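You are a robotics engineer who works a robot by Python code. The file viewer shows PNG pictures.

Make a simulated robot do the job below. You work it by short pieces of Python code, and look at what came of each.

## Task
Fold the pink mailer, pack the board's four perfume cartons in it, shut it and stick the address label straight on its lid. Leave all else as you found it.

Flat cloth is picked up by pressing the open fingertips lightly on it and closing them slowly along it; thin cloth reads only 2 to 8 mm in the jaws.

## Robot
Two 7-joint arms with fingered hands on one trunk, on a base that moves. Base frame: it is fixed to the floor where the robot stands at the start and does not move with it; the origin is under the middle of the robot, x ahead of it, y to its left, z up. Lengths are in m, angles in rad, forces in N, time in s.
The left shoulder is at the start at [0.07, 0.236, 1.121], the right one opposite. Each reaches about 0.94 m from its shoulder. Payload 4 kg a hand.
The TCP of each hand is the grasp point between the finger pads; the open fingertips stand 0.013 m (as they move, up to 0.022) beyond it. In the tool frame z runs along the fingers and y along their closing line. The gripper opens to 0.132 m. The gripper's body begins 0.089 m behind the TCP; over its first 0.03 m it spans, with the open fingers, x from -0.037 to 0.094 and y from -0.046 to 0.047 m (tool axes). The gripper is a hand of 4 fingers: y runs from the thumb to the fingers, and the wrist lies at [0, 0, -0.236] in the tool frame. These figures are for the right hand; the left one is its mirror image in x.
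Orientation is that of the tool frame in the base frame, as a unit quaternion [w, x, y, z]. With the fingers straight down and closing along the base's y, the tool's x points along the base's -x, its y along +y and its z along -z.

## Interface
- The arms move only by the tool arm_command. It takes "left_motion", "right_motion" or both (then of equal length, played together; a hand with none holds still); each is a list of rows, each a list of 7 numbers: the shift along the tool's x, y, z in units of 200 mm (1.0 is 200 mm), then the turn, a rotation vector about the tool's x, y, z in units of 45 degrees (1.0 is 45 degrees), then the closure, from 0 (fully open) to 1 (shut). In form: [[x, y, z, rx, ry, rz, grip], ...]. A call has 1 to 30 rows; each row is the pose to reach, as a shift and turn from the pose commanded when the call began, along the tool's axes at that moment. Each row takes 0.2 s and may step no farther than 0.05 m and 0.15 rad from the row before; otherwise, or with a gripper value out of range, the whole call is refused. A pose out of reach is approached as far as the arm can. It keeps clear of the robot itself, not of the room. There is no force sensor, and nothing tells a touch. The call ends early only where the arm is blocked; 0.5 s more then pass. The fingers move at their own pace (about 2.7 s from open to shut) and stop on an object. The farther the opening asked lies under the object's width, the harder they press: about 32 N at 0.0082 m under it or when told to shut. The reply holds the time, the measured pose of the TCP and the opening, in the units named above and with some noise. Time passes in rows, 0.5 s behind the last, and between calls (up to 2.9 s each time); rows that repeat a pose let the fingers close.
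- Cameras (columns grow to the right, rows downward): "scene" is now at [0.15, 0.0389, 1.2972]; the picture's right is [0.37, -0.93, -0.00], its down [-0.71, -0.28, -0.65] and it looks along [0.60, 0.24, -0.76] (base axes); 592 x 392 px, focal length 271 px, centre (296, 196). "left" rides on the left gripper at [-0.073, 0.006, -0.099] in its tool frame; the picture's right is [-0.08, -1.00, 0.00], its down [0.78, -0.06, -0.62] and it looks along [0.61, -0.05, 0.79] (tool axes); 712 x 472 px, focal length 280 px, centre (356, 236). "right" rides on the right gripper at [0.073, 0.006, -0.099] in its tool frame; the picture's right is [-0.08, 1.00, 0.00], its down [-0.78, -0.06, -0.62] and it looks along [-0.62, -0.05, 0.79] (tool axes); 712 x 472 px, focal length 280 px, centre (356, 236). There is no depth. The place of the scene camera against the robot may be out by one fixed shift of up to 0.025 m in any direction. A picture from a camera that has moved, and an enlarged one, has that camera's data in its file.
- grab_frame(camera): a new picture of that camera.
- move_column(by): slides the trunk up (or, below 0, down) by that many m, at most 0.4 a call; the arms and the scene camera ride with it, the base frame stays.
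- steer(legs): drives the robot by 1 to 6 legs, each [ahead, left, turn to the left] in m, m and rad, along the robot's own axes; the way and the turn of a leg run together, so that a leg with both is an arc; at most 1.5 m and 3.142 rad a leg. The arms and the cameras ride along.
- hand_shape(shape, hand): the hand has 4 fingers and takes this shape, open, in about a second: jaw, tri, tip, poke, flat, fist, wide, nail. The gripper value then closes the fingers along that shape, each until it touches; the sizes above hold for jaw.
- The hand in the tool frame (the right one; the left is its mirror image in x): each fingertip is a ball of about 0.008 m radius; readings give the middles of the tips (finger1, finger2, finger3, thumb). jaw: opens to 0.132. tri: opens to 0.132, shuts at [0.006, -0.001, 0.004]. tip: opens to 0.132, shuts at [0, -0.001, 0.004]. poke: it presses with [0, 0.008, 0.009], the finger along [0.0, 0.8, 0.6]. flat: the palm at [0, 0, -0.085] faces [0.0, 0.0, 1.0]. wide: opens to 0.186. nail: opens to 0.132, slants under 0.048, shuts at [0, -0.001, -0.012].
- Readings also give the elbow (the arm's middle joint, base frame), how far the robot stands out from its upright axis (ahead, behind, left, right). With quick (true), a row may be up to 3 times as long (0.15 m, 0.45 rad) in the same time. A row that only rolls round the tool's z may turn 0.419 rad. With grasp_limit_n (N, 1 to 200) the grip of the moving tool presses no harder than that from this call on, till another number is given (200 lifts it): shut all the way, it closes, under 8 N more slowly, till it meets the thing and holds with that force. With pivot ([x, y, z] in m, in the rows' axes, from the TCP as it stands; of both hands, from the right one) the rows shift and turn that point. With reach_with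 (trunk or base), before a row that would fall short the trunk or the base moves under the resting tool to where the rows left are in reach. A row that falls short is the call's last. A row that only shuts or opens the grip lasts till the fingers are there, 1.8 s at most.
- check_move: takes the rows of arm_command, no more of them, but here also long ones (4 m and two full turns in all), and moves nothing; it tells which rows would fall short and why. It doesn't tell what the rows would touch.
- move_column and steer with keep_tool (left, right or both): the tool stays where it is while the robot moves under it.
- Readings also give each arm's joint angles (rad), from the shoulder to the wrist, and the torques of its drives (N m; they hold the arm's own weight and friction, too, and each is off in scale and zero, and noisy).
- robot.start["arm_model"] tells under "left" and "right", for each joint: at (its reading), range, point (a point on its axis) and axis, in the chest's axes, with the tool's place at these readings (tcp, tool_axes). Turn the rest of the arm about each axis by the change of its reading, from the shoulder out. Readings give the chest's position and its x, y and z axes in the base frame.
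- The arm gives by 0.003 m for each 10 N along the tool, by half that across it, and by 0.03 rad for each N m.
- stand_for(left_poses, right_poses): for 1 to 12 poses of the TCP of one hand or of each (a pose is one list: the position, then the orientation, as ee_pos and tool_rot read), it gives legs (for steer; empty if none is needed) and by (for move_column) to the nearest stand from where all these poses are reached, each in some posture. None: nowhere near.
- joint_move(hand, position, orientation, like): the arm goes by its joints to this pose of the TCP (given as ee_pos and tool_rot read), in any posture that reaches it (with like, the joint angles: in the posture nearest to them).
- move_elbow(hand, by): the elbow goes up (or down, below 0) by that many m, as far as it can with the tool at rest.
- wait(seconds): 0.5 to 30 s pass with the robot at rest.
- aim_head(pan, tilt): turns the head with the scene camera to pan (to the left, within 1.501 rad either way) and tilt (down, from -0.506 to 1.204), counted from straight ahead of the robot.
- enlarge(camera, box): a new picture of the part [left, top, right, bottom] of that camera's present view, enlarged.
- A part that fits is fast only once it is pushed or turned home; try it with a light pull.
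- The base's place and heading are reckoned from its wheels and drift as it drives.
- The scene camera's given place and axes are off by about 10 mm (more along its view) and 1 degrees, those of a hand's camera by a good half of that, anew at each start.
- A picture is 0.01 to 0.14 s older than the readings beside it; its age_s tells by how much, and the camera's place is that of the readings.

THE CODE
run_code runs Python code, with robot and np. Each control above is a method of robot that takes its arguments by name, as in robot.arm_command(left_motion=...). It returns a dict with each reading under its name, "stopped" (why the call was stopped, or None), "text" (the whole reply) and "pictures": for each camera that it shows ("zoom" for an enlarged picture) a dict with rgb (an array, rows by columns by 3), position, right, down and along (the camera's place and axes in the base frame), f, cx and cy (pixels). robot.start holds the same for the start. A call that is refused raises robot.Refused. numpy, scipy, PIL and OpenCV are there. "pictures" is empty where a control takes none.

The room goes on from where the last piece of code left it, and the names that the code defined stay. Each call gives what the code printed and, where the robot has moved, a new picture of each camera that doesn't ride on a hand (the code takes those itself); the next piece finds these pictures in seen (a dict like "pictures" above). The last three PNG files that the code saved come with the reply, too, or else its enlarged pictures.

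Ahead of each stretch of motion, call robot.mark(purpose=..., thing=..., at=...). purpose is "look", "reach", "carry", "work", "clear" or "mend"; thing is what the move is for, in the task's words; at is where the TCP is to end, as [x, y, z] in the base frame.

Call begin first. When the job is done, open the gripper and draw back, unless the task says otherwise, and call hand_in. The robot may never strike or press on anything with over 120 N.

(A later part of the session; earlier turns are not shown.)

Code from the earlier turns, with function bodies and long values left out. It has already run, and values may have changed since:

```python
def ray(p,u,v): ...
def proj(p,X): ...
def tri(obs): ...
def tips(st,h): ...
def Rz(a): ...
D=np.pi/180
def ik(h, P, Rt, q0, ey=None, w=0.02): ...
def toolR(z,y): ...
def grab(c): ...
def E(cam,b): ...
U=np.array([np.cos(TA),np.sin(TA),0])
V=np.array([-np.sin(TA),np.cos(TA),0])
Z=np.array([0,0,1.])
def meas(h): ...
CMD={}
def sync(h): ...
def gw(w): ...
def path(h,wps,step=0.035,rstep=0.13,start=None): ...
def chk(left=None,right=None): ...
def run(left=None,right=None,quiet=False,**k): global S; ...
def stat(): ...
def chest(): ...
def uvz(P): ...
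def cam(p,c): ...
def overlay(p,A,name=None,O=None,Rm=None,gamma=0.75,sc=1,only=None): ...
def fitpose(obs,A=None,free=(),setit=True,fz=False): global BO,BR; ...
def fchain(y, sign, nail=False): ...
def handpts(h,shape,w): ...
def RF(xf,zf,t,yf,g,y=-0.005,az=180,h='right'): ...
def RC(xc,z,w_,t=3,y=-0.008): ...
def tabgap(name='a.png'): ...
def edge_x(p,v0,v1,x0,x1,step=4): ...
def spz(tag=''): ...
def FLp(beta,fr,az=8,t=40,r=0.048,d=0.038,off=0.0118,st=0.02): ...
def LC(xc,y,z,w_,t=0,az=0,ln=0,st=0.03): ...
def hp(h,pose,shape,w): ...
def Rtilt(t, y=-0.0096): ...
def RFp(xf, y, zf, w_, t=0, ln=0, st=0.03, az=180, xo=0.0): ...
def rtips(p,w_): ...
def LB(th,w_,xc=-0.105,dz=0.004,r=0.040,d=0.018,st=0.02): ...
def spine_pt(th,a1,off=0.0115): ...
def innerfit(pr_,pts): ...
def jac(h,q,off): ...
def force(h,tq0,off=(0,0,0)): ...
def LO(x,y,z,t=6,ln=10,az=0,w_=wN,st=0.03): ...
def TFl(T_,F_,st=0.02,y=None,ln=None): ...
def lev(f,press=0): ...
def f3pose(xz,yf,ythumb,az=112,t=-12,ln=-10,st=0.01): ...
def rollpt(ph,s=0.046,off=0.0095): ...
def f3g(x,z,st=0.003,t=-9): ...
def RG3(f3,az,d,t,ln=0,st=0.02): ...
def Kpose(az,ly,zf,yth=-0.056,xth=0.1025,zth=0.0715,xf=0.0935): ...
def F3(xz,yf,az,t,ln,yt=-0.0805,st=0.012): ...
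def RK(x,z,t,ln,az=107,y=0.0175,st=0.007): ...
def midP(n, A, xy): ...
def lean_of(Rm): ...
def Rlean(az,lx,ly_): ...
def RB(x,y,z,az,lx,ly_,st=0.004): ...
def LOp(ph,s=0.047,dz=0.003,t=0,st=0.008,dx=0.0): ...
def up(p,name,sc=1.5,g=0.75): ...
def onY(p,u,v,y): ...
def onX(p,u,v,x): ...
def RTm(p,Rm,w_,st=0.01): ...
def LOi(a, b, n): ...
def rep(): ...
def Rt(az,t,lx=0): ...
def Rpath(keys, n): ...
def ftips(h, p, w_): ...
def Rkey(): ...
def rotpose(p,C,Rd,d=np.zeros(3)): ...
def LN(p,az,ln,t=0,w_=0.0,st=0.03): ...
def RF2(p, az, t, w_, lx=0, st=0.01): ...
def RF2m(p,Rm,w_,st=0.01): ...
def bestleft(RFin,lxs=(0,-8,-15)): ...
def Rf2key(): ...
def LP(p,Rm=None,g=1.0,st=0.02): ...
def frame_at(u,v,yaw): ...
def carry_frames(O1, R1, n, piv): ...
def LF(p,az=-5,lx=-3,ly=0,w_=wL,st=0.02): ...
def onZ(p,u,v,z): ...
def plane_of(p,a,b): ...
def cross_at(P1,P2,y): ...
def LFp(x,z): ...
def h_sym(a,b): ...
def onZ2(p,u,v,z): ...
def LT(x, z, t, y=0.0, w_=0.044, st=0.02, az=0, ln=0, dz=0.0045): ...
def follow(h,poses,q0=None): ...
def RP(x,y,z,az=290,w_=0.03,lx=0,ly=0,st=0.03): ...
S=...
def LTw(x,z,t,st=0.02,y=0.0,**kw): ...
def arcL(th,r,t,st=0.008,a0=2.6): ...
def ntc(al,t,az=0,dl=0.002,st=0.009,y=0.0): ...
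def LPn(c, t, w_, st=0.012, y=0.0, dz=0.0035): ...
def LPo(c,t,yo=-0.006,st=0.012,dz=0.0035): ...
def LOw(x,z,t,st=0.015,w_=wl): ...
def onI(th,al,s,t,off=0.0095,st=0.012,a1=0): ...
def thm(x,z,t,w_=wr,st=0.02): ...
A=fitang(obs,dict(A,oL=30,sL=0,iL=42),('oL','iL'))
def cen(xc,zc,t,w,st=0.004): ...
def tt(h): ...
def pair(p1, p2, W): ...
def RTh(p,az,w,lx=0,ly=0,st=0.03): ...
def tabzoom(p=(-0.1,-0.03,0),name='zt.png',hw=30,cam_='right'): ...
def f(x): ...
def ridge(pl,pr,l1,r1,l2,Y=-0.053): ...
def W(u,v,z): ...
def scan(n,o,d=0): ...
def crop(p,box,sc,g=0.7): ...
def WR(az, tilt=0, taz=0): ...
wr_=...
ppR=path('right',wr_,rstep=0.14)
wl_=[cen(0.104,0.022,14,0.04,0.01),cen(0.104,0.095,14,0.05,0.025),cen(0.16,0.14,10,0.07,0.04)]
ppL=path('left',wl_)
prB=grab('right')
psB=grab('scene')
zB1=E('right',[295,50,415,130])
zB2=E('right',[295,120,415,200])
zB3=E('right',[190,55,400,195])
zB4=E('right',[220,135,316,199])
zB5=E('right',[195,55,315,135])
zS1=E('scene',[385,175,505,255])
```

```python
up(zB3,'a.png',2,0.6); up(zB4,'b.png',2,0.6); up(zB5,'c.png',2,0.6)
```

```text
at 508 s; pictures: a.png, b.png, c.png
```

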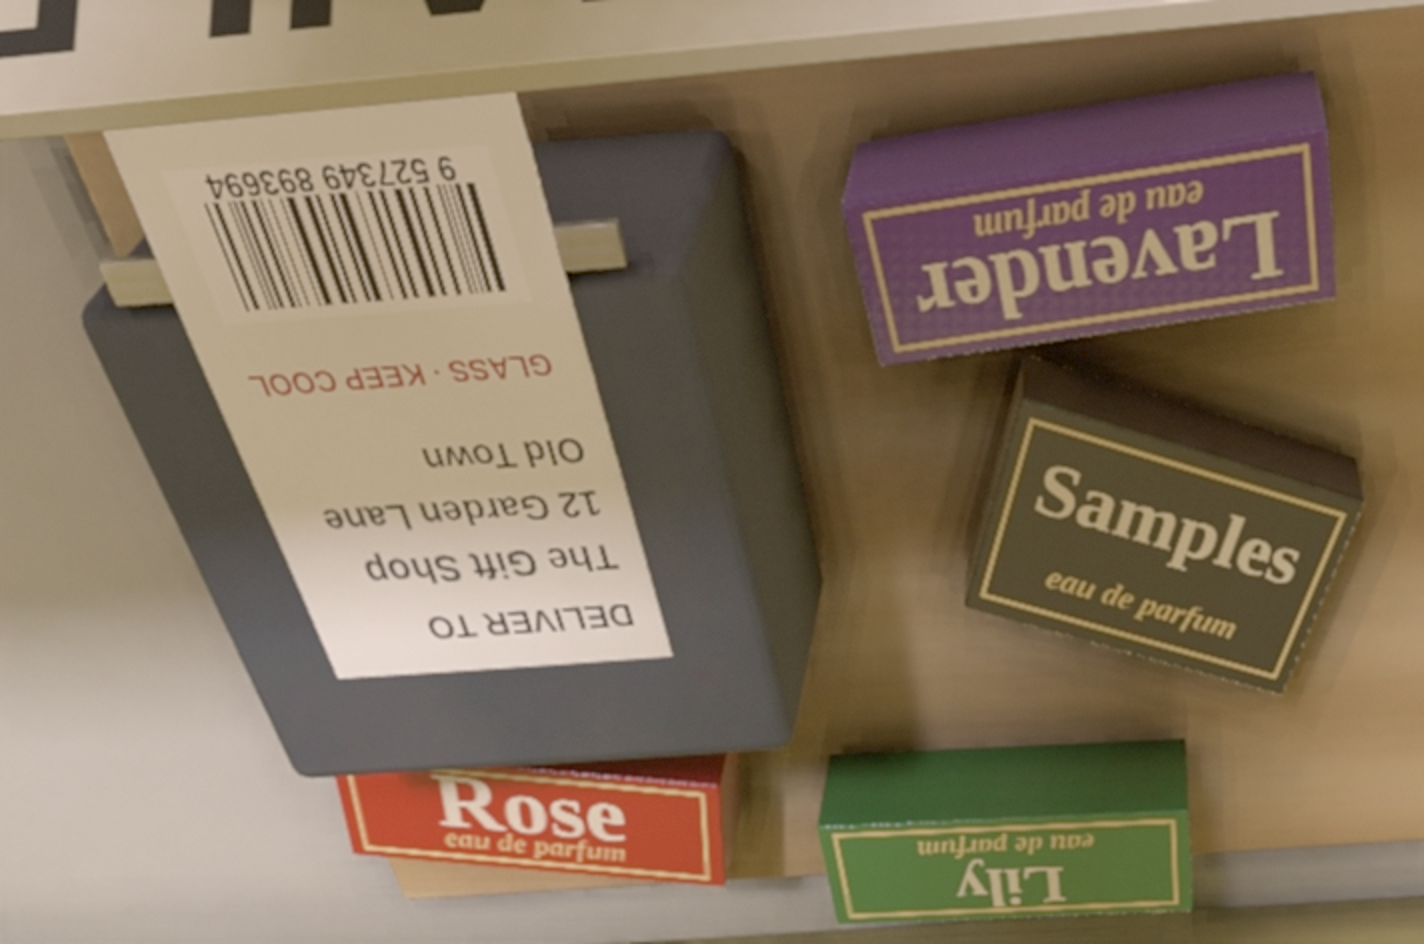

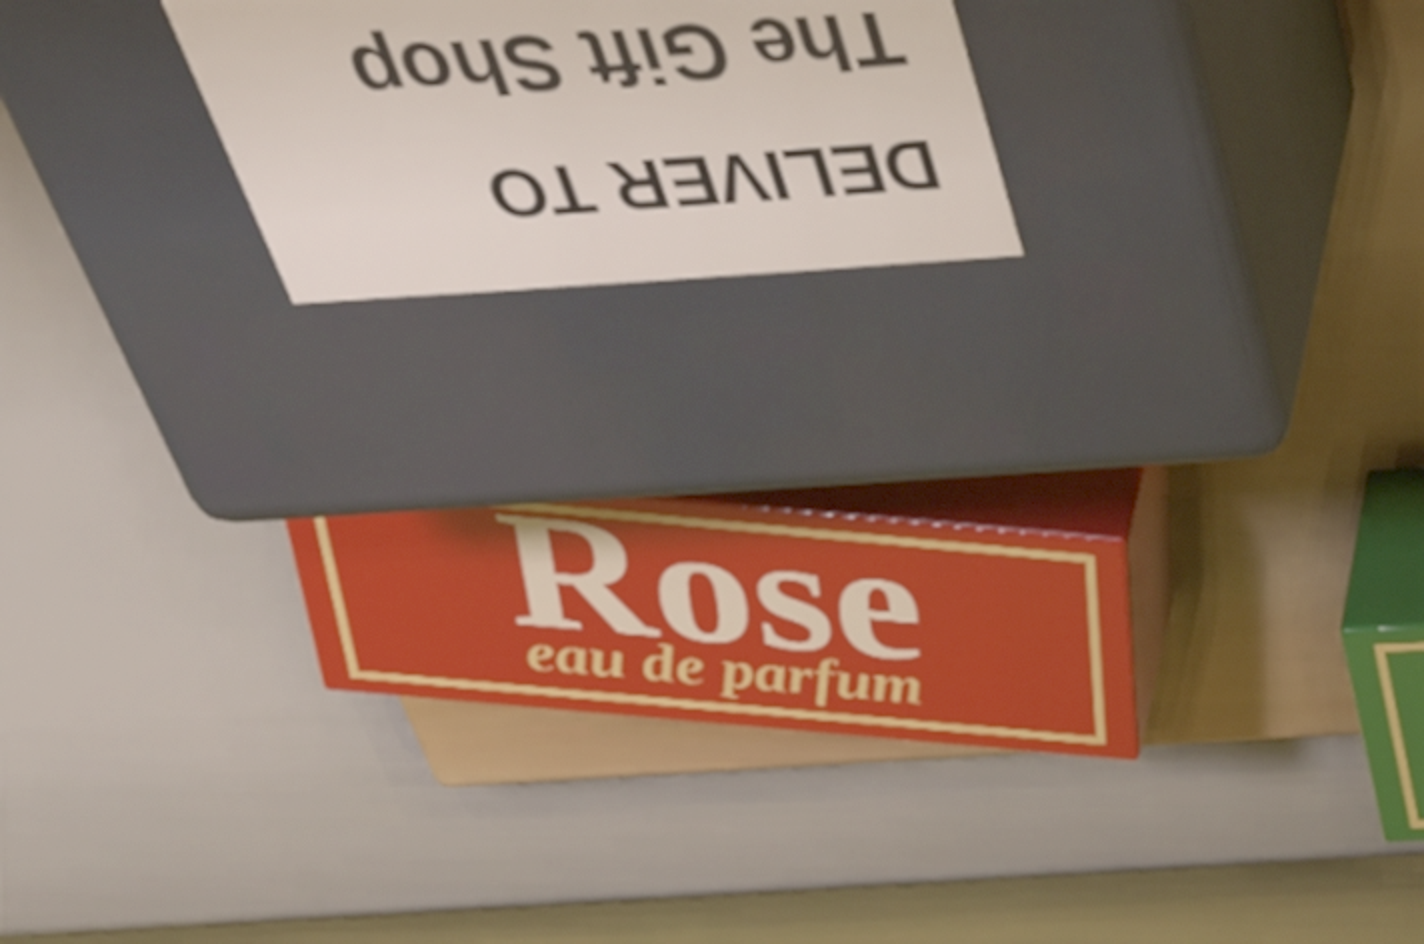

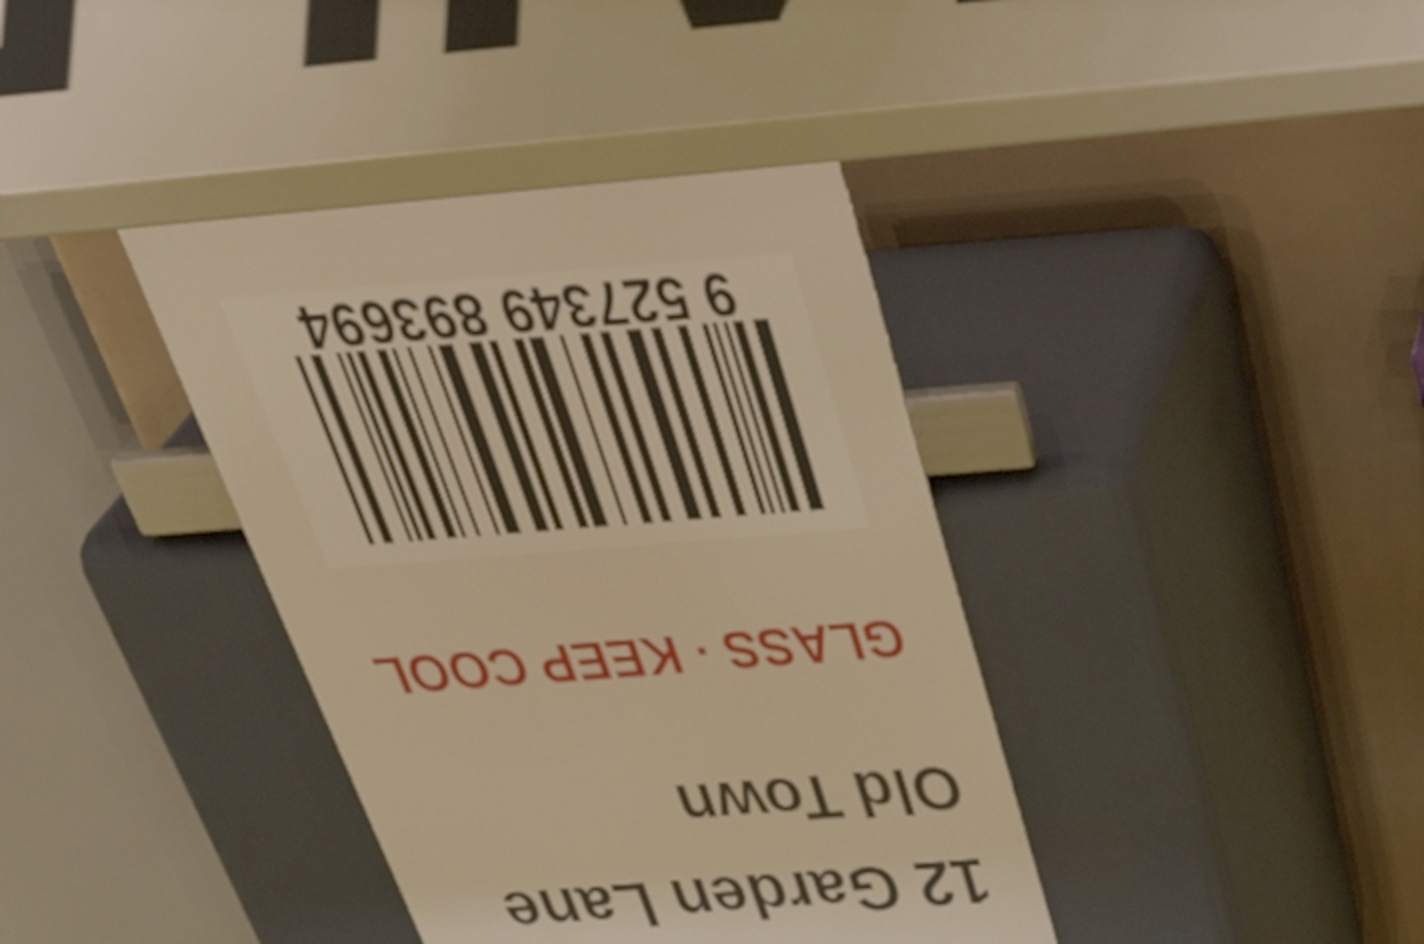

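```python
c1,c2,c3,c4,c5=[cam(z,'r') for z in (zB1,zB2,zB3,zB4,zB5)]; cs=cam(zS1,'s')
def T2(*o):
    X,r=tri([(p,u/2,v/2) for p,u,v in o]); return (X@np.c_[U,V,Z]).round(4),r
def OZ(p,u,v,z):
    o,d=ray(p,u/2,v/2); return ((o+d*(z-o[2])/d[2])@np.c_[U,V,Z]).round(4)
print('board fl',T2((c2,1402,692),(cs,56,103)))
print('lav top fl',T2((c1,1096,581),(cs,183,444)),'top nl',T2((c1,1079,283),(cs,152,517)),'bot nl',T2((c1,1058,184),(cs,146,586)))
print('sam top fl',T2((c2,1001,447),(cs,244,241)),'top nl',T2((c2,1144,107),(cs,162,339)),'bot nl',T2((c2,1131,35),(cs,148,372)))
print('lily fl',T2((c2,843,826),(cs,349,119)),'nl',T2((c2,839,650),(cs,338,186)),'nr',T2((c2,190,682),(cs,646,268)),'fr',T2((c2,224,849),(cs,651,199)),'bot nl',T2((c2,832,527),(cs,308,245)))
print('rose fl',T2((c4,1139,759),(cs,741,256)),'fr',T2((c4,326,687),(cs,1066,378)))
print('disp fl',T2((c4,1275,448),(cs,677,306)),'fr',T2((c4,210,516),(cs,1085,409)))
print('table back edge',OZ(c2,1400,794,0.7503),OZ(c4,20,932,0.7503))
```

```text
board fl (array([ 0.9595, -0.1764,  0.7564]), [0.0027, 0.0027])
lav top fl (array([ 0.79  , -0.2328,  0.7909]), [0.0017, 0.0017]) top nl (array([ 0.7609, -0.2315,  0.7843]), [0.0022, 0.0022]) bot nl (array([ 0.757 , -0.2351,  0.7567]), [0.0012, 0.0012])
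sam top fl (array([ 0.8957, -0.2442,  0.7767]), [0.0021, 0.0021]) top nl (array([ 0.8448, -0.224 ,  0.7743]), [0.0018, 0.0018]) bot nl (array([ 0.8429, -0.2242,  0.7577]), [0.0015, 0.0015])
lily fl (array([ 0.9595, -0.2709,  0.784 ]), [0.0028, 0.0028]) nl (array([ 0.9249, -0.2701,  0.7845]), [0.0023, 0.0023]) nr (array([ 0.9376, -0.3756,  0.7681]), [0.0013, 0.0013]) fr (array([ 0.9746, -0.3774,  0.765 ]), [0.0017, 0.0017]) bot nl (array([ 0.9253, -0.2703,  0.7514]), [0.0021, 0.0021])
rose fl (array([ 0.9649, -0.4101,  0.7575]), [0.0011, 0.0011]) fr (array([ 0.9412, -0.5111,  0.763 ]), [0.0017, 0.0017])
disp fl (array([ 0.8775, -0.367 ,  0.8159]), [0.0016, 0.0016]) fr (array([ 0.8792, -0.4869,  0.8148]), [0.0014, 0.0014])
table back edge [ 0.9891 -0.1719  0.7503] [ 0.9912 -0.5808  0.7503]
at 508 s; pictures: none, as the robot has not moved
```

```python
M3=np.c_[U,V,Z]
def vert(p,bot,top,zb):
    b=OZ(p,*bot,zb); o,d=ray(p,top[0]/2,top[1]/2); o=o@M3; d=d@M3
    t=((b[:2]-o[:2])@d[:2])/(d[:2]@d[:2]); q=o+t*d; return b,round(q[2],4),round(np.linalg.norm(q[:2]-b[:2]),4)
zb=0.762
zS2=E('scene',[375,225,405,245]); up(zS2,'a.png',1.2,0.6)
CT={}
for nm,p,edges,tops in [('lav',c1,[((259,312),(233,412)),((1058,184),(1079,283))],[(c1,233,412),(c1,1079,283),(c1,1096,581),(c1,300,697)]),
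    ('sam',None,[(c1,(551,682),(549,754)),(c2,(1131,35),(1144,107))],[(c1,549,754),(c2,1144,107),(c2,1001,447),(c2,447,294)]),
    ('lily',c2,[((210,555),(190,682)),((832,527),(839,650))],[(c2,190,682),(c2,839,650),(c2,843,826),(c2,224,849)])]:
    hs=[vert(*(e if p is None else (p,)+e),zb) for e in edges]; h=np.mean([x[1] for x in hs]); print(nm,hs)
    Q=np.array([OZ(*t,h) for t in tops]); CT[nm]=Q
    e1=(Q[1]-Q[0]+Q[2]-Q[3])/2; e2_=(Q[3]-Q[0]+Q[2]-Q[1])/2
    print('  centre',Q.mean(0).round(4),'L',np.linalg.norm(e1).round(4),'W',np.linalg.norm(e2_).round(4),'H',round(h-zb,4),'long az',np.degrees(np.arctan2(e1[1],e1[0])).round(1),np.degrees(np.arctan2(e2_[1],e2_[0])).round(1))
for h in (0.785,0.79,0.795):
    a,b,c=OZ(c4,1126,539,h),OZ(c4,1139,759,h),OZ(c4,326,687,h); print('rose',h,((a+c)/2).round(4),np.linalg.norm(b-c).round(4),np.linalg.norm(a-b).round(4),np.degrees(np.arctan2(*(b-c)[1::-1])).round(1),a,b,c)
print('board',OZ(c2,1402,692,zb),OZ(c4,443,784,zb))
print('disp',vert(c3,(822,578),(788,742),zb),vert(c3,(730,135),(675,285),zb))
print('rose edge',OZ(c4,1165,690,zb),OZ(c4,1141,745,zb))
```

```text
lav [(array([ 0.7637, -0.3334,  0.762 ]), np.float64(0.7939), np.float64(0.0001)), (array([ 0.7561, -0.2344,  0.762 ]), np.float64(0.795), np.float64(0.0002))]
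  centre [ 0.7767 -0.2826  0.7945] L 0.0996 W 0.0336 H 0.0325 long az 94.2 4.3
sam [(array([ 0.8116, -0.302 ,  0.762 ]), np.float64(0.783), np.float64(0.0005)), (array([ 0.8419, -0.2234,  0.762 ]), np.float64(0.7824), np.float64(0.0001))]
  centre [ 0.8526 -0.2724  0.7827] L 0.084 W 0.0554 H 0.0207 long az 69.0 -21.0
lily [(array([ 0.9184, -0.3681,  0.762 ]), np.float64(0.7952), np.float64(0.0003)), (array([ 0.9198, -0.2688,  0.762 ]), np.float64(0.7944), np.float64(0.0004))]
  centre [ 0.9358 -0.3185  0.7948] L 0.0995 W 0.0334 H 0.0328 long az 89.2 -1.2
rose 0.785 [ 0.9181 -0.4476  0.785 ] 0.1023 0.0342 79.7 [ 0.9104 -0.3943  0.785 ] [ 0.9441 -0.4003  0.785 ] [ 0.9258 -0.5009  0.785 ]
rose 0.79 [ 0.9146 -0.4454  0.79  ] 0.101 0.0337 79.7 [ 0.907  -0.3928  0.79  ] [ 0.9402 -0.3987  0.79  ] [ 0.9222 -0.4981  0.79  ]
rose 0.795 [ 0.911  -0.4433  0.795 ] 0.0997 0.0334 79.7 [ 0.9035 -0.3913  0.795 ] [ 0.9364 -0.3972  0.795 ] [ 0.9185 -0.4953  0.795 ]
board [ 0.9581 -0.1758  0.762 ] [ 0.9597 -0.5037  0.762 ]
disp (array([ 0.8648, -0.3603,  0.762 ]), np.float64(0.8351), np.float64(0.0001)) (array([ 0.7599, -0.3607,  0.762 ]), np.float64(0.8394), np.float64(0.0003))
rose edge [ 0.9506 -0.4015  0.762 ] [ 0.9595 -0.4068  0.762 ]
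at 508 s; pictures: a.png
```

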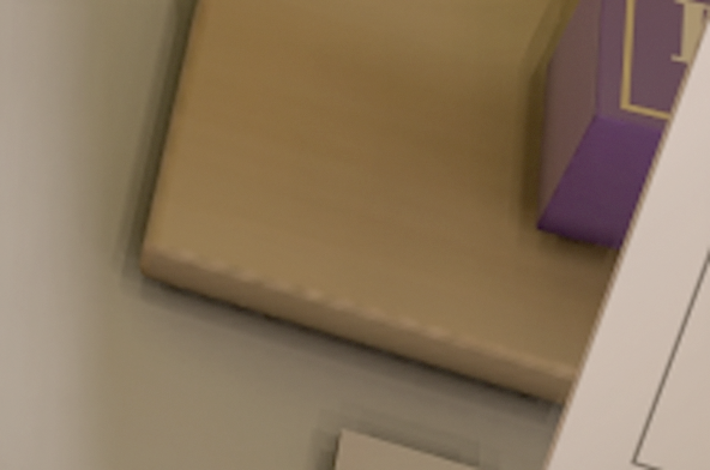

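```python
for w_ in (0.045,0.07,0.106,0.12): print(w_,np.round(fchain(w_/2+0.0102,-1),3).tolist(),np.round(fchain(w_/2+0.0082,1),3).tolist())
print(S['stands out'],S['robot x, y, heading'],S['chest position'],S['chest axes'])
print([ (j['range']) for j in robot.start['arm_model']['right']['joints']] if 'joints' in robot.start['arm_model']['right'] else robot.start['arm_model']['right'])
# card top edge and label
cR=cam(prB,'r')
print('card top-left',T2((cR,905,93),(cam(psB,'s'),832,402)))
for z in (0.836,0.84):
    print(z,'label far',OZ(c3,672,657,z),OZ(c3,338,679,z),'near vis',OZ(c3,517,93,z),OZ(c3,104,130,z),'bar',OZ(c3,626,268,z),OZ(c3,115,306,z),OZ(c3,620,225,z),'disp',OZ(c3,790,745,z),OZ(c3,298,775,z),OZ(c3,85,320,z))
```

```text
0.045 [[-0.02, -0.09], [-0.048, -0.045], [-0.039, -0.014], [-0.033, 0.005]] [[0.02, -0.09], [0.047, -0.045], [0.038, -0.014], [0.031, 0.005]]
0.07 [[-0.02, -0.09], [-0.05, -0.046], [-0.048, -0.015], [-0.045, 0.005]] [[0.02, -0.09], [0.049, -0.046], [0.046, -0.015], [0.043, 0.005]]
0.106 [[-0.02, -0.09], [-0.052, -0.047], [-0.06, -0.016], [-0.063, 0.004]] [[0.02, -0.09], [0.052, -0.047], [0.059, -0.016], [0.061, 0.004]]
0.12 [[-0.02, -0.09], [-0.053, -0.048], [-0.065, -0.017], [-0.07, 0.004]] [[0.02, -0.09], [0.053, -0.048], [0.063, -0.017], [0.068, 0.004]]
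[0.648, 0.288, 0.621, 0.427] [0.1321, -0.0794, 0.39] [0.1385, -0.0765, 1.299] [[0.924, 0.3825, -0.0035], [-0.3825, 0.924, -0.0011], [0.0028, 0.0023, 1.0]]
{'at': [2.337, 0.41836, -1.68075, 2.00346, -1.45997, 0.7182, 1.58668], 'range': [[-1.15192, 2.96706], [-0.40143, 2.56563], [-2.56563, 2.56563], [0.03491, 2.51327], [-1.46608, 1.46608], [-2.00713, 2.00713], [-3.00197, 3.00197]], 'point': [[0.0668, -0.1631, 0.0003], [0.0668, -0.2364, 0.0003], [0.1352, -0.2788, 0.0665], [0.3064, -0.3491, 0.2273], [0.346, -0.07, 0.225], [0.3979, -0.0692, 0.1661], [0.3981, -0.0691, 0.1111]], 'axis': [[0.0, -1.0, -0.0008], [0.6954, 0.0006, -0.7186], [0.6566, -0.4067, 0.6351], [-0.6592, 0.0996, 0.7453], [0.7498, 0.0116, 0.6616], [-0.016, 0.9999, 0.0006], [0.0048, 0.0007, -1.0]], 'slides': [False, False, False, False, False, False, False], 'tcp': [0.399, -0.069, -0.0702], 'tool_axes': [[-1.0, -0.0001, -0.0048], [-0.0001, 1.0, 0.0007], [0.0048, 0.0007, -1.0]]}
card top-left (array([ 0.6684, -0.2129,  1.018 ]), [0.0006, 0.0006])
0.836 label far [ 0.8405 -0.3816  0.836 ] [ 0.8409 -0.4581  0.836 ] near vis [ 0.7269 -0.3814  0.836 ] [ 0.7278 -0.4577  0.836 ] bar [ 0.7577 -0.3699  0.836 ] [ 0.758  -0.4701  0.836 ] [ 0.75  -0.369  0.836] disp [ 0.865  -0.3599  0.836 ] [ 0.8655 -0.4772  0.836 ] [ 0.7602 -0.4772  0.836 ]
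0.84 label far [ 0.8381 -0.3804  0.84  ] [ 0.8385 -0.456   0.84  ] near vis [ 0.7257 -0.3801  0.84  ] [ 0.7266 -0.4556  0.84  ] bar [ 0.7562 -0.3688  0.84  ] [ 0.7565 -0.4679  0.84  ] [ 0.7486 -0.3679  0.84  ] disp [ 0.8624 -0.3589  0.84  ] [ 0.8628 -0.475   0.84  ] [ 0.7587 -0.4749  0.84  ]
at 508 s; pictures: none, as the robot has not moved
```

```python
zs=E('scene',[240,165,370,300]); up(zs,'a.png',2.4,0.65)
def chest_at(dh,du=0,dv=0,dz=0):
    c,A_=chest(); b=np.r_[S['robot x, y, heading'][:2],0]; Rr=Rz(dh*D)
    return b+Rr@(c-b)+W(du,dv,dz),Rr@A_
def ikc(h,P,Rm,cA,q0,ey=None):
    c,A_=cA; q,ep,er,pts=ik(h,A_.T@(P-c),A_.T@Rm,np.array(q0),ey); return q,ep,er,pts@A_.T+c
def card_d(pts):
    # clearance of the arm's links from the card's top edge
    e=np.linspace(W(0.668,-0.21,1.02),W(0.668,-0.645,1.02),30); out=9
    for a,b,r in ((pts[1],pts[3],0.06),(pts[3],pts[4],0.05),(pts[4],pts[5],0.05),(pts[5],pts[6],0.05)):
        L=np.linspace(a,b,15); out=min(out,np.linalg.norm(L[:,None]-e[None],axis=2).min()-r)
    return out
poses=dict(lav=(W(0.777,-0.283,0.79),WR(94,0)),lily=(W(0.936,-0.3185,0.79),WR(89,12)),rose=(W(0.911,-0.443,0.79),WR(80,10,-10)),sam=(W(0.853,-0.272,0.78),WR(159,0)),hi=(W(0.88,-0.40,1.08),WR(89,10)),box=(W(0.56,0.03,0.785),WR(100,10,10)),boxhi=(W(0.54,0.0,1.06),WR(100,10,10)))
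for dh in (35,50,60):
    cA=chest_at(dh); print('turn',dh)
    for n,(P,Rm) in poses.items():
        q,ep,er,pts=ikc('right',P,Rm,cA,S['right_joint angles'],0.35); print('  ',n,np.round(q,2),'err %.4f'%ep,'elb',uvz(pts[3]),'card %.3f'%card_d(pts))
```

```text
turn 35
   lav [ 1.47  1.14 -2.1   1.39 -0.95  0.06  0.82] err 0.0000 elb [ 0.598 -0.43   1.266] card 0.059
   lily [ 0.63  0.35  0.59  0.86  0.38 -1.34 -2.01] err 0.0000 elb [ 0.536 -0.269  1.056] card -0.027
   rose [ 0.89  0.98 -0.85  0.4  -1.1  -0.25 -0.02] err 0.0000 elb [ 0.59  -0.402  1.182] card 0.081
   sam [ 1.26  0.92 -1.8   0.86 -1.08  0.15 -0.59] err 0.0000 elb [ 0.615 -0.362  1.22 ] card 0.100
   hi [ 2.38  1.27 -2.41  1.21 -1.44  0.15  0.49] err 0.0000 elb [ 0.556 -0.485  1.373] card 0.249
   box [ 1.42  0.45 -2.05  1.78 -1.09 -0.42  1.74] err 0.0000 elb [ 0.62  -0.198  1.235] card 0.154
   boxhi [ 2.31  0.48 -2.19  2.28 -1.08  0.2   2.1 ] err 0.0000 elb [ 0.569 -0.248  1.501] card 0.289
turn 50
   lav [ 0.27  1.55 -0.91  1.52 -0.92  0.01  0.76] err 0.0000 elb [ 0.601 -0.425  1.273] card 0.059
   lily [ 0.38  0.46  0.97  1.05  0.26 -1.43 -2.  ] err 0.0000 elb [ 0.538 -0.238  1.029] card -0.038
   rose [ 0.29  0.59  1.18  0.97  0.15 -1.44 -1.93] err 0.0000 elb [ 0.541 -0.293  1.04 ] card -0.039
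   sam [ 0.19  0.98  0.19  0.89 -1.47 -0.7  -1.06] err 0.0000 elb [ 0.584 -0.358  1.119] card 0.035
   hi [-0.53  2.5  -1.21  1.52  0.46  0.64  1.53] err 0.0000 elb [ 0.587 -0.262  1.518] card 0.249
   box [ 1.66  0.62 -2.47  2.01 -0.82 -0.42  1.96] err 0.0000 elb [ 0.651 -0.114  1.3  ] card 0.208
   boxhi [ 2.61  0.67 -2.56  2.5  -0.97  0.17  2.21] err 0.0000 elb [ 0.58  -0.224  1.531] card 0.289
turn 60
   lav [-1.12  2.16 -0.73  1.61  0.34  0.21  1.49] err 0.0000 elb [ 0.676 -0.188  1.355] card 0.058
   lily [ 0.07  1.56 -0.97  1.03 -0.57  0.27  0.76] err 0.0000 elb [ 0.642 -0.338  1.27 ] card 0.126
   rose [-0.08  1.61 -1.28  0.94 -0.16  0.5   1.12] err 0.0000 elb [ 0.637 -0.349  1.281] card 0.111
   sam [ 0.14  1.58 -0.98  1.22 -0.76  0.27 -0.41] err 0.0000 elb [ 0.643 -0.337  1.279] card 0.120
   hi [-0.23  2.39 -1.47  1.52  0.3   0.67  1.35] err 0.0000 elb [ 0.585 -0.263  1.524] card 0.249
   box [ 1.69  0.84 -2.57  2.11 -0.78 -0.51  1.97] err 0.0000 elb [ 0.67  -0.093  1.302] card 0.212
   boxhi [ 2.42  1.12 -2.25  2.51 -1.47  0.22  2.14] err 0.0138 elb [ 0.658 -0.222  1.416] card 0.294
at 508 s; pictures: a.png
```

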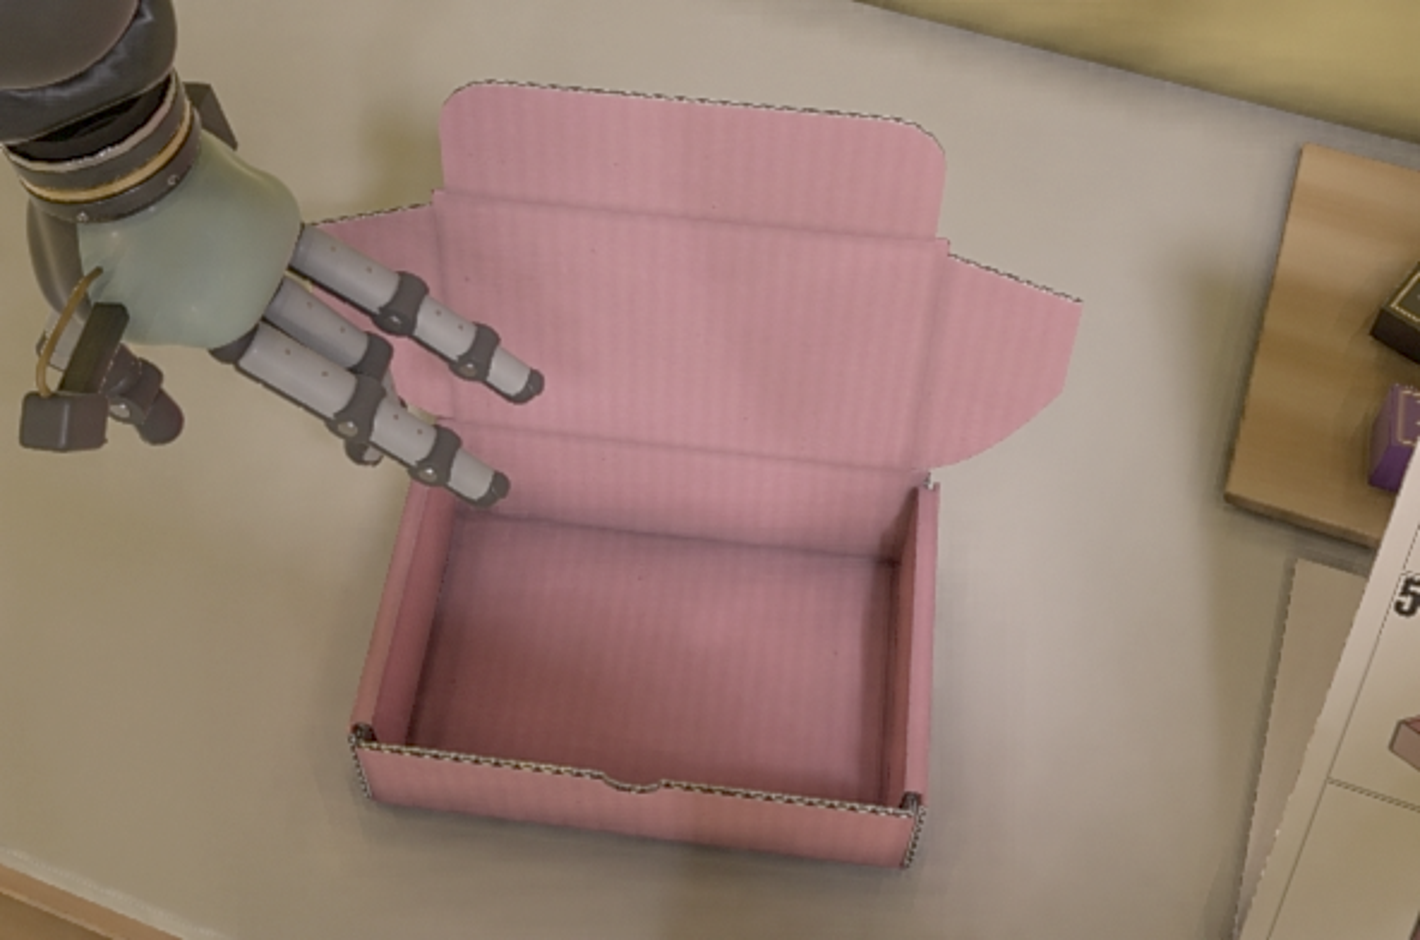

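```python
cz=cam(zs,'s'); k_=2.4
obs=[(n,cz,u/k_,v/k_) for n,u,v in [('cFL',372,797),('cFR',906,866),('wFL',357,744),('wFR',914,808),('nL',603,773),('nR',663,781),('lidL',433,191),('lidR',948,240),('fR',1082,301),('hR',931,470)]]
A.update(oL=90,sL=78,iL=102,eFL=90,eBL=90)
A=fitpose(obs,A,free=('front','back','lid'))
overlay(cz,A,'a.png',sc=2)
cA=chest_at(42,0.01,-0.08)
print('shoulder',uvz(cA[0]+cA[1]@np.array([0.0668,-0.2364,0])),uvz(cA[0]+cA[1]@np.array([0.0668,0.2364,0])))
q=np.array([1.4,0.9,-1.9,1.4,-1.1,0.1,1.2])
for n,(P,Rm) in poses.items():
    q1,ep,er,pts=ikc('right',P,Rm,cA,q); print('  ',n,np.round(q1,2),'err %.4f'%ep,'elb',uvz(pts[3]),'card %.3f'%card_d(pts))
print(uvz(CMD['left'][0]))
```

```text
pose uvz [0.561 0.029 0.753] yaw rel table 13.0 shift(box) [4.6 0.3 0. ] {'front': 85.8, 'back': 84.1, 'lid': -1.2} res mm [2.5 0.4 1.3 1.8 0.5 0.5 1.7 0.2 1.5 6.3]
shoulder [ 0.313 -0.332  1.299] [-0.001  0.021  1.299]
   lav [ 1.19  1.22 -1.7   1.47 -1.07 -0.08  0.89] err 0.0000 elb [ 0.625 -0.477  1.24 ] card 0.059
   lily [ 1.11  1.05 -1.52  0.88 -0.97 -0.06  0.58] err 0.0000 elb [ 0.637 -0.427  1.212] card 0.109
   rose [ 0.97  1.26 -1.46  0.95 -0.95  0.02  0.62] err 0.0000 elb [ 0.612 -0.495  1.225] card 0.107
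   sam [ 1.24  1.02 -1.76  1.04 -1.07  0.08 -0.42] err 0.0000 elb [ 0.645 -0.411  1.226] card 0.111
   hi [ 2.57  1.34 -2.57  1.35 -1.47  0.1   0.67] err 0.0147 elb [ 0.591 -0.532  1.366] card 0.251
   box [ 1.39  0.4  -2.    1.66 -1.13 -0.38  1.81] err 0.0000 elb [ 0.627 -0.197  1.228] card 0.149
   boxhi [ 2.23  0.44 -2.12  2.16 -1.15  0.22  2.17] err 0.0000 elb [ 0.595 -0.246  1.485] card 0.289
[0.539 0.19  0.885]
at 508 s; pictures: a.png
```

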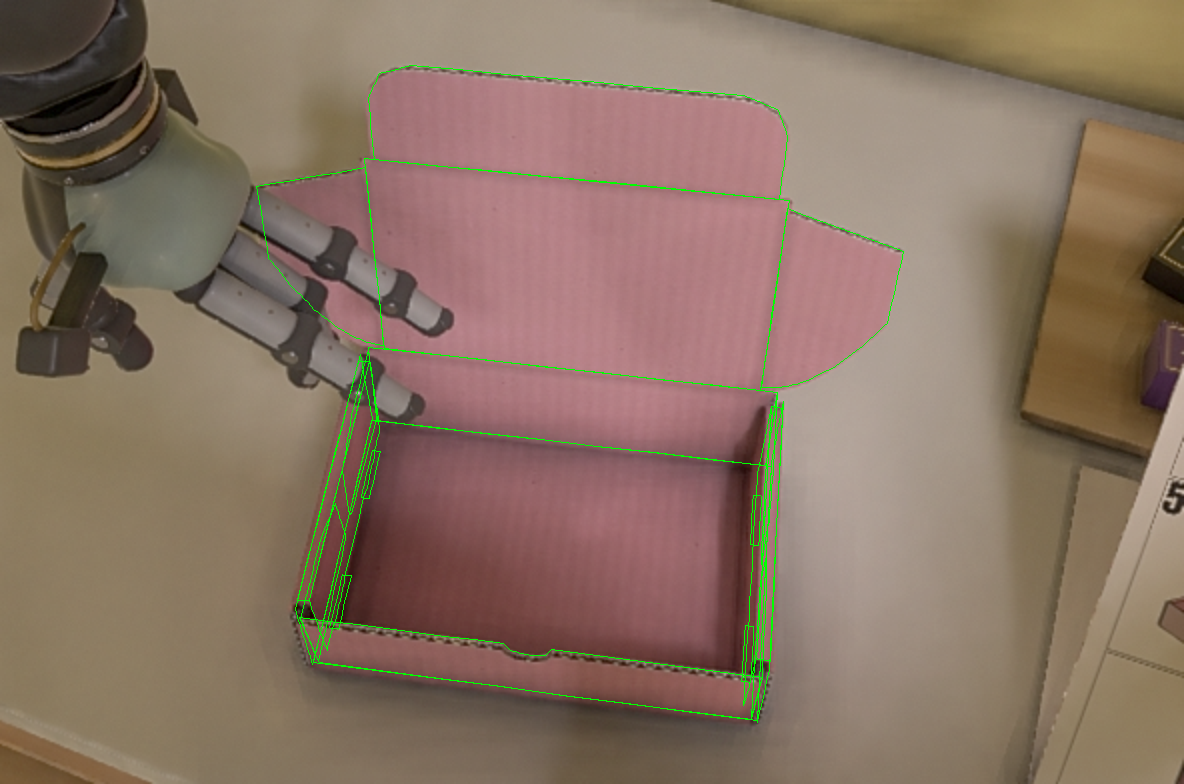

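```python
BASE0=list(S['robot x, y, heading']); HEAD0=list(S['head pan, tilt']); print(BASE0,HEAD0)
robot.mark(purpose='reach',thing='perfume cartons on the board',at=list(map(float,CMD['right'][0])))
S=robot.steer(legs=[[-0.0195,-0.080,42*D]],keep_tool='right'); print(S['stopped'],S['text'][:300])
S=robot.aim_head(pan=-0.62,tilt=0.80)
sync('left'); sync('right')
print(S['robot x, y, heading'],uvz(np.r_[S['robot x, y, heading'][:2],0]),'R',uvz(meas('right')[0]),uvz(meas('right')[1].T),'elb',uvz(S['right_elbow']),np.round(S['right_joint angles'],2),'L',uvz(meas('left')[0]),uvz(S['left_elbow']))
pr=grab('right'); up(pr,'r.png',1.5)
```

```text
[0.1321, -0.0794, 0.39] [0.375, 0.864]
None time: 512.7
left_ee_pos: [0.1592, 0.409, 0.8799]
left_tool_rot: [0.072, 0.849, 0.522, 0.042]
left_grip_width: 0.0702
left_shape: nail
left_fingertips: [[-0.0232, 0.1016, -0.0121], [-0.0002, 0.0426, 0.0032], [0.0228, 0.1025, -0.0128], [-0.0004, -0.0449, 0.002]]
left_joint angles: [1.552, 1.161, -1.90
[0.1608, -0.1371, 0.956] [ 0.095 -0.189  0.   ] R [ 0.708 -0.277  1.121] [[-0.984  0.012 -0.175]
 [ 0.012  1.     0.002]
 [ 0.175  0.    -0.985]] elb [ 0.54  -0.542  1.431] [ 2.54  1.1  -2.34  2.06 -1.47  0.23  1.39] L [0.305 0.315 0.88 ] [0.005 0.395 1.283]
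at 514 s; pictures: scene, r.png
```

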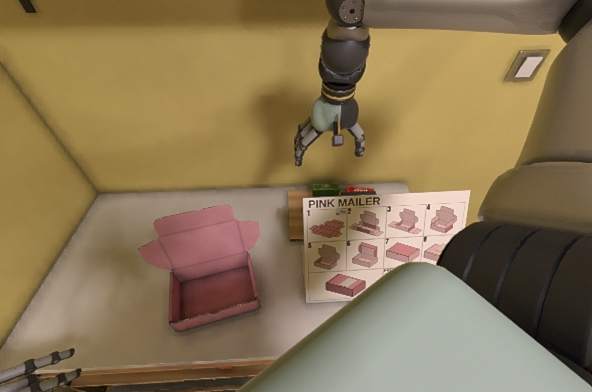

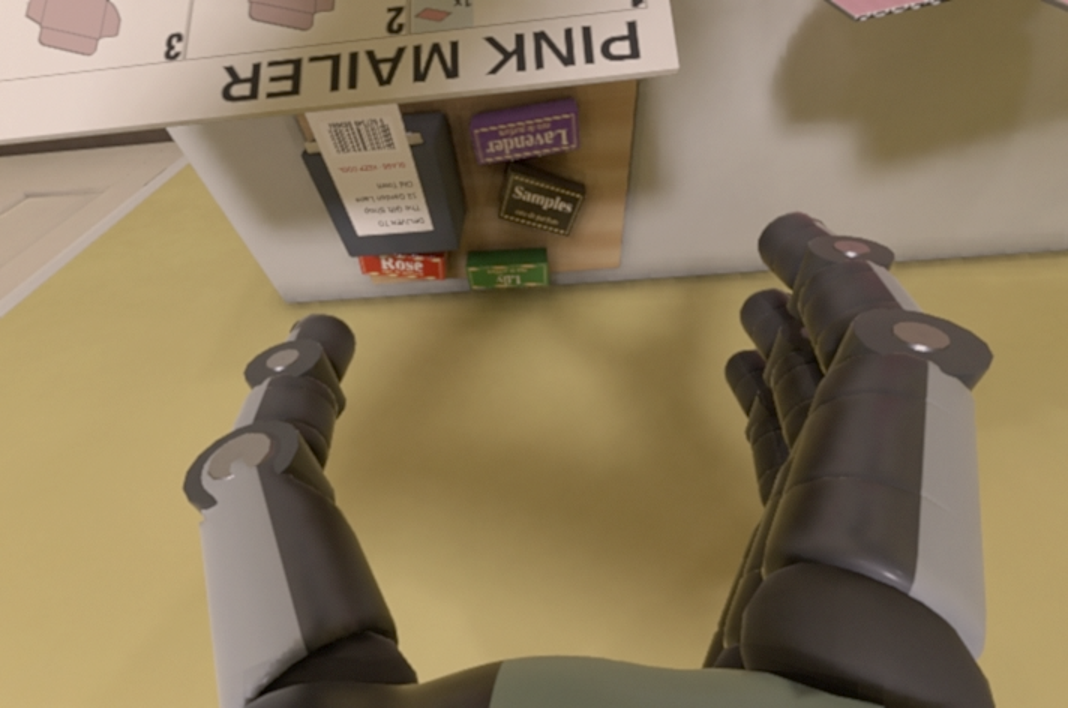

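```python
cA=chest(); print('shoulder',uvz(cA[0]+cA[1]@np.array([0.0668,-0.2364,0])))
q=np.array([1.4,0.9,-1.9,1.4,-1.1,0.1,1.2])
poses['lily']=(W(0.936,-0.3185,0.787),WR(89,14))
for n,(P,Rm) in poses.items():
    q1,ep,er,pts=ikc('right',P,Rm,cA,q); print('  ',n,np.round(q1,2),'err %.4f'%ep,'elb',uvz(pts[3]),'card %.3f'%card_d(pts))
for n in ('lily','rose'):
    P,Rm=poses[n]; print(n); chk(right=path('right',[(P+W(0,0,0.2),Rm,gw(0.11),0.1),(P,Rm,gw(0.11),0.05)]))
# obstacles as boxes: centre(u,v,z), half sizes, az of first axis
OB=dict(disp=((0.8125,-0.4185,0.80),(0.0535,0.0585,0.038),0),label=((0.775,-0.419,0.838),(0.066,0.038,0.001),0),board=((0.845,-0.34,0.756),(0.115,0.165,0.006),0),wall=((1.09,0,1.2),(0.1,2,1),0),
 lav=((0.7767,-0.2826,0.7783),(0.0498,0.0168,0.0163),94.2),sam=((0.8526,-0.2724,0.7724),(0.042,0.0277,0.0104),69),lily=((0.9358,-0.3185,0.7784),(0.0498,0.0168,0.0164),89.2),rose=((0.911,-0.4433,0.7785),(0.0498,0.0168,0.0165),79.7))
def obd(X,n):
    if n=='card':
        a=np.array([0.52,0.757]); b=np.array([0.668,1.02]); q=X[:,[0,2]]; t=np.clip((q-a)@(b-a)/((b-a)@(b-a)),0,1)
        d=np.linalg.norm(q-a-t[:,None]*(b-a),axis=1); dv=np.maximum(0,np.maximum(X[:,1]+0.207,-0.645-X[:,1])); return np.hypot(d,dv)-0.003
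    c,h,a=OB[n]; q=np.abs((X-c)@Rz(a*D))-h; return np.linalg.norm(np.maximum(q,0),axis=1)+np.minimum(q.max(1),0)
def clr(h,pose,shape='jaw',skip=(),lim=0.012):
    P,Rr,N=handpts(h,shape,(1-pose[2])*0.132); X=(pose[0]+P@pose[1].T)@M3; out=[]
    for n in list(OB)+['card']:
        if n in skip: continue
        d=obd(X,n)-Rr; i=d.argmin()
        if d[i]<lim: out.append((n,N[i],round(d[i]*1000)))
    return out
Rl=WR(94.2,4,4); gl=gw(0.112)
wps=[(W(0.80,-0.279,1.02),WR(93,2),gw(0.12),0.04),(W(0.80,-0.279,0.90),Rl,gw(0.115),0.04),(W(0.781,-0.279,0.84),Rl,gl,0.03),(W(0.778,-0.279,0.787),Rl,gl,0.02)]
pp=path('right',wps)
for p in pp: print(uvz(p[0]),clr('right',p))
```

```text
shoulder [ 0.281 -0.352  1.297]
   lav [ 1.32  0.96 -1.82  1.31 -1.09 -0.02  0.85] err 0.0000 elb [ 0.605 -0.465  1.234] card 0.059
   lily [ 1.18  0.76 -1.54  0.63 -0.98 -0.08  0.44] err 0.0000 elb [ 0.611 -0.401  1.194] card 0.090
   rose [ 1.17  0.96 -1.61  0.68 -1.    0.05  0.51] err 0.0000 elb [ 0.598 -0.466  1.208] card 0.096
   sam [ 1.3   0.71 -1.85  0.77 -1.1   0.17 -0.51] err 0.0000 elb [ 0.619 -0.38   1.214] card 0.098
   hi [ 2.23  1.11 -2.31  1.27 -1.39  0.2   0.68] err 0.0000 elb [ 0.57  -0.525  1.389] card 0.249
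   box [ 1.39  0.23 -1.99  1.53 -1.13 -0.33  1.7 ] err 0.0000 elb [ 0.594 -0.214  1.224] card 0.152
   boxhi [ 2.2   0.28 -2.08  2.04 -1.12  0.25  2.07] err 0.0000 elb [ 0.56  -0.26   1.486] card 0.289
lily
every row is in reach
right fingertips at the last pose, as now bent (base frame): [[0.94, 0.126, 0.776], [0.961, 0.134, 0.782], [0.982, 0.142, 0.788], [1.012, 0.006, 0.783]]
rose
every row is in reach
right fingertips at the last pose, as now bent (base frame): [[0.974, 0.007, 0.781], [0.996, 0.012, 0.785], [1.018, 0.017, 0.789], [1.026, -0.122, 0.786]]
[ 0.731 -0.277  1.096] []
[ 0.754 -0.278  1.071] []
[ 0.777 -0.278  1.045] []
[ 0.8   -0.279  1.02 ] []
[ 0.8   -0.279  0.98 ] []
[ 0.8   -0.279  0.94 ] []
[ 0.8   -0.279  0.9  ] []
[ 0.794 -0.279  0.88 ] []
[ 0.787 -0.279  0.86 ] []
[ 0.781 -0.279  0.84 ] [('disp', 'th2', 5)]
[ 0.78  -0.279  0.822] [('disp', 'th2', 5)]
[ 0.779 -0.279  0.805] [('disp', 'th2', 5), ('lav', 'th2', 4)]
[ 0.778 -0.279  0.787] [('disp', 'th2', 5), ('board', 'th2', 11), ('lav', 'th2', 0)]
at 514 s; pictures: scene
```

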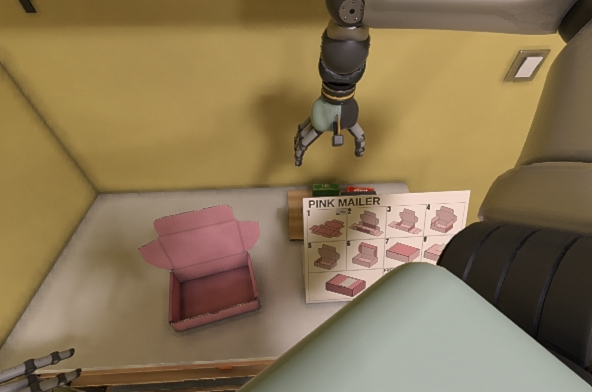

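```python
wps=[(W(0.80,-0.281,1.02),WR(93,2),gw(0.118),0.045),(W(0.797,-0.280,0.92),Rl,gw(0.113),0.045),(W(0.779,-0.280,0.855),Rl,gl,0.03)]
robot.mark(purpose='reach',thing='Lavender perfume carton',at=list(map(float,W(0.777,-0.28,0.784))))
run(right=path('right',wps),quiet=True)
def rp(h='right'): print(h,'tcp',uvz(meas(h)[0]),'tips',(tips(S,h)@M3).round(4).tolist(),'w',S[h+'_grip_width'],'elb',uvz(S[h+'_elbow']))
rp(); pr=grab('right'); up(pr,'r.png',2,0.65)
```

```text
right tcp [ 0.779 -0.281  0.855] tips [[0.7523, -0.2185, 0.8485], [0.7753, -0.2162, 0.8508], [0.7982, -0.2152, 0.8523], [0.7846, -0.3468, 0.852]] w 0.1111 elb [ 0.605 -0.479  1.306]
at 518 s; pictures: scene, r.png
```

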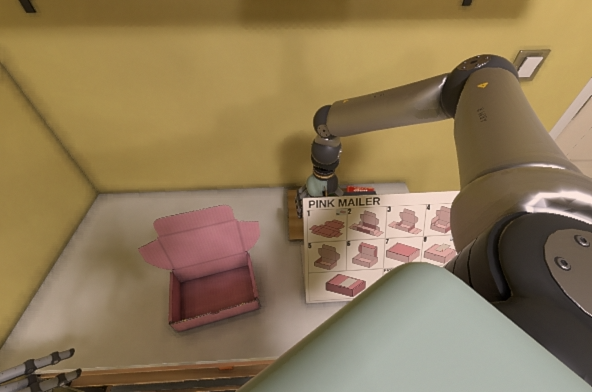

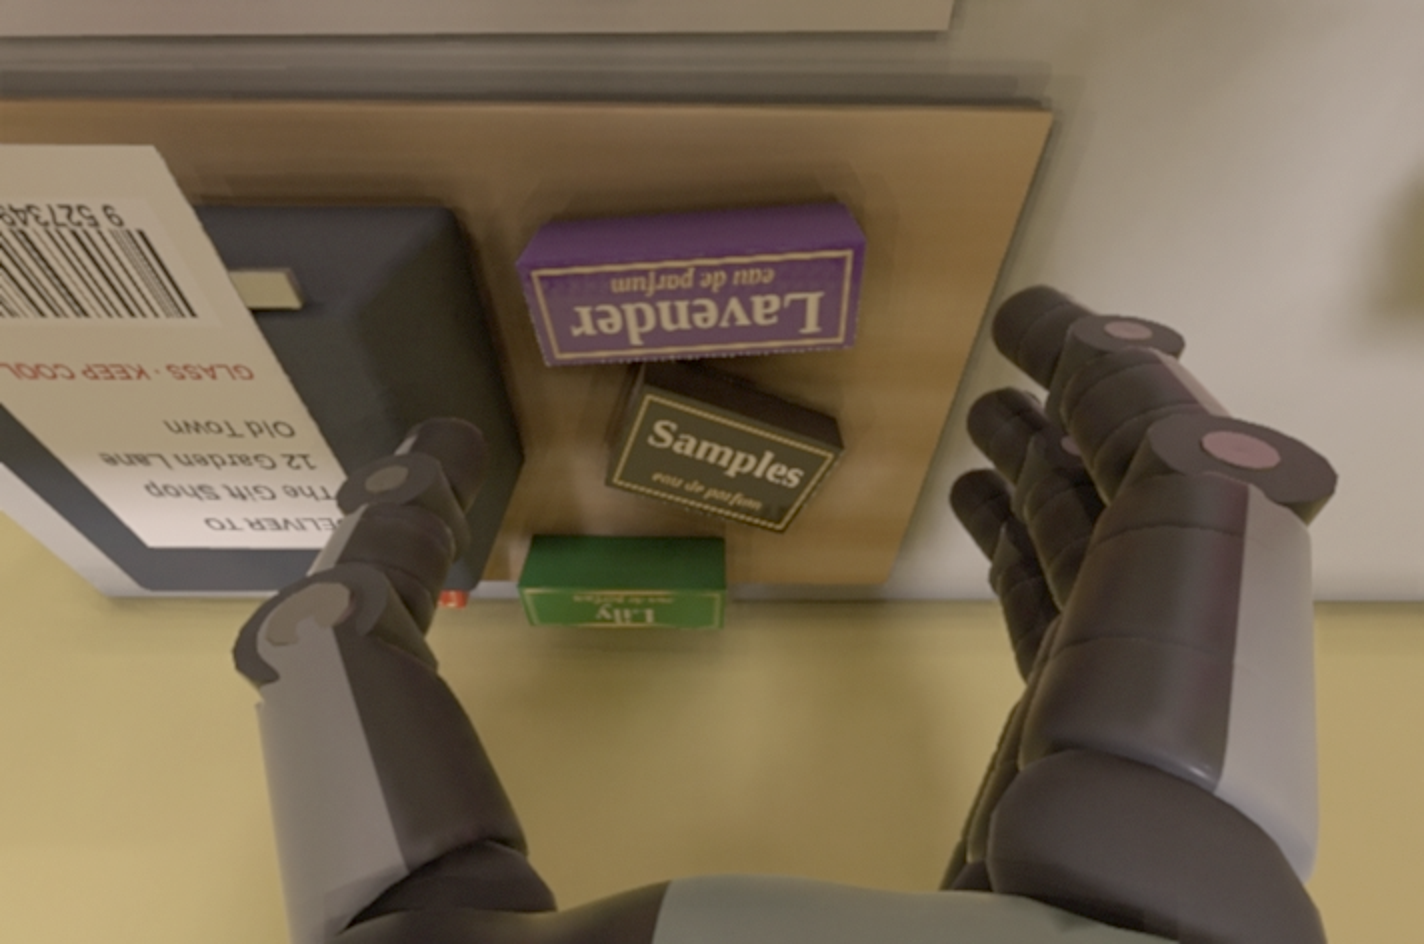

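```python
prL=pr; cr=cam(pr,'r')
def rect(c,pts,h):
    Q=np.array([OZ(c,*t,h) for t in pts]); e1=(Q[1]-Q[0]+Q[2]-Q[3])/2; e2_=(Q[3]-Q[0]+Q[2]-Q[1])/2
    print('centre',Q.mean(0).round(4),'L',np.linalg.norm(e1).round(4),'W',np.linalg.norm(e2_).round(4),'az',np.degrees(np.arctan2(e1[1],e1[0])).round(1)); return Q.mean(0),np.degrees(np.arctan2(e1[1],e1[0]))
print(vert(cr,(540,226),(517,265),zb),vert(cr,(843,202),(865,241),zb))
lav=rect(cr,[(517,265),(865,241),(854,348),(546,366)],0.7945)
sam=rect(cr,[(641,383),(843,449),(783,532),(607,485)],0.7827)
lil=rect(cr,[(518,585),(728,591),(724,629),(530,626)],0.7948)
print('disp',OZ(cr,455,210,zb),OZ(cr,524,458,zb),'board',OZ(cr,1052,112,zb),OZ(cr,888,583,zb),'foot',OZ(cr,948,30,0.754))
print('label',[OZ(cr,152,146,z) for z in (0.836,0.84)],OZ(cr,147,547,0.838),'bar',OZ(cr,303,308,0.838),OZ(cr,288,270,0.838))
# triangulate with the high view (base moved between: small drift)
print(T2((cr,147,547),(c3,338,679)),T2((cr,303,308),(c3,626,268)),T2((cr,865,241),(c1,1079,283)),T2((cr,197,317),(c3,507,290)))
print('thumb px',proj(cr,tips(S,'right'))*2)
```

```text
(array([ 0.7618, -0.3403,  0.762 ]), np.float64(0.7935), np.float64(0.0006)) (array([ 0.7542, -0.2414,  0.762 ]), np.float64(0.7964), np.float64(0.0001))
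centre [ 0.775  -0.2891  0.7945] L 0.0994 W 0.0336 az 94.0
centre [ 0.8499 -0.2796  0.7827] L 0.0829 W 0.0535 az 68.6
centre [ 0.9324 -0.3256  0.7948] L 0.0988 W 0.0337 az 87.8
disp [ 0.7569 -0.3668  0.762 ] [ 0.863  -0.3681  0.762 ] board [ 0.7294 -0.1843  0.762 ] [ 0.9559 -0.1839  0.762 ] foot [ 0.7112 -0.2174  0.754 ]
label [array([ 0.7228, -0.3874,  0.836 ]), array([ 0.7219, -0.3839,  0.84  ])] [ 0.8347 -0.4623  0.838 ] bar [ 0.7538 -0.3736  0.838 ] [ 0.7453 -0.3726  0.838 ]
(array([ 0.8342, -0.4563,  0.8417]), [0.0034, 0.0034]) (array([ 0.7519, -0.3673,  0.8462]), [0.0019, 0.0019]) (array([ 0.7675, -0.2315,  0.7602]), [0.0003, 0.0003]) (array([ 0.7541, -0.3904,  0.8461]), [0.002, 0.002])
thumb px [[1030.0063  325.1375]
 [1005.846   421.7415]
 [ 979.7422  497.2796]
 [ 446.6359  455.8996]]
at 518 s; pictures: none, as the robot has not moved
```

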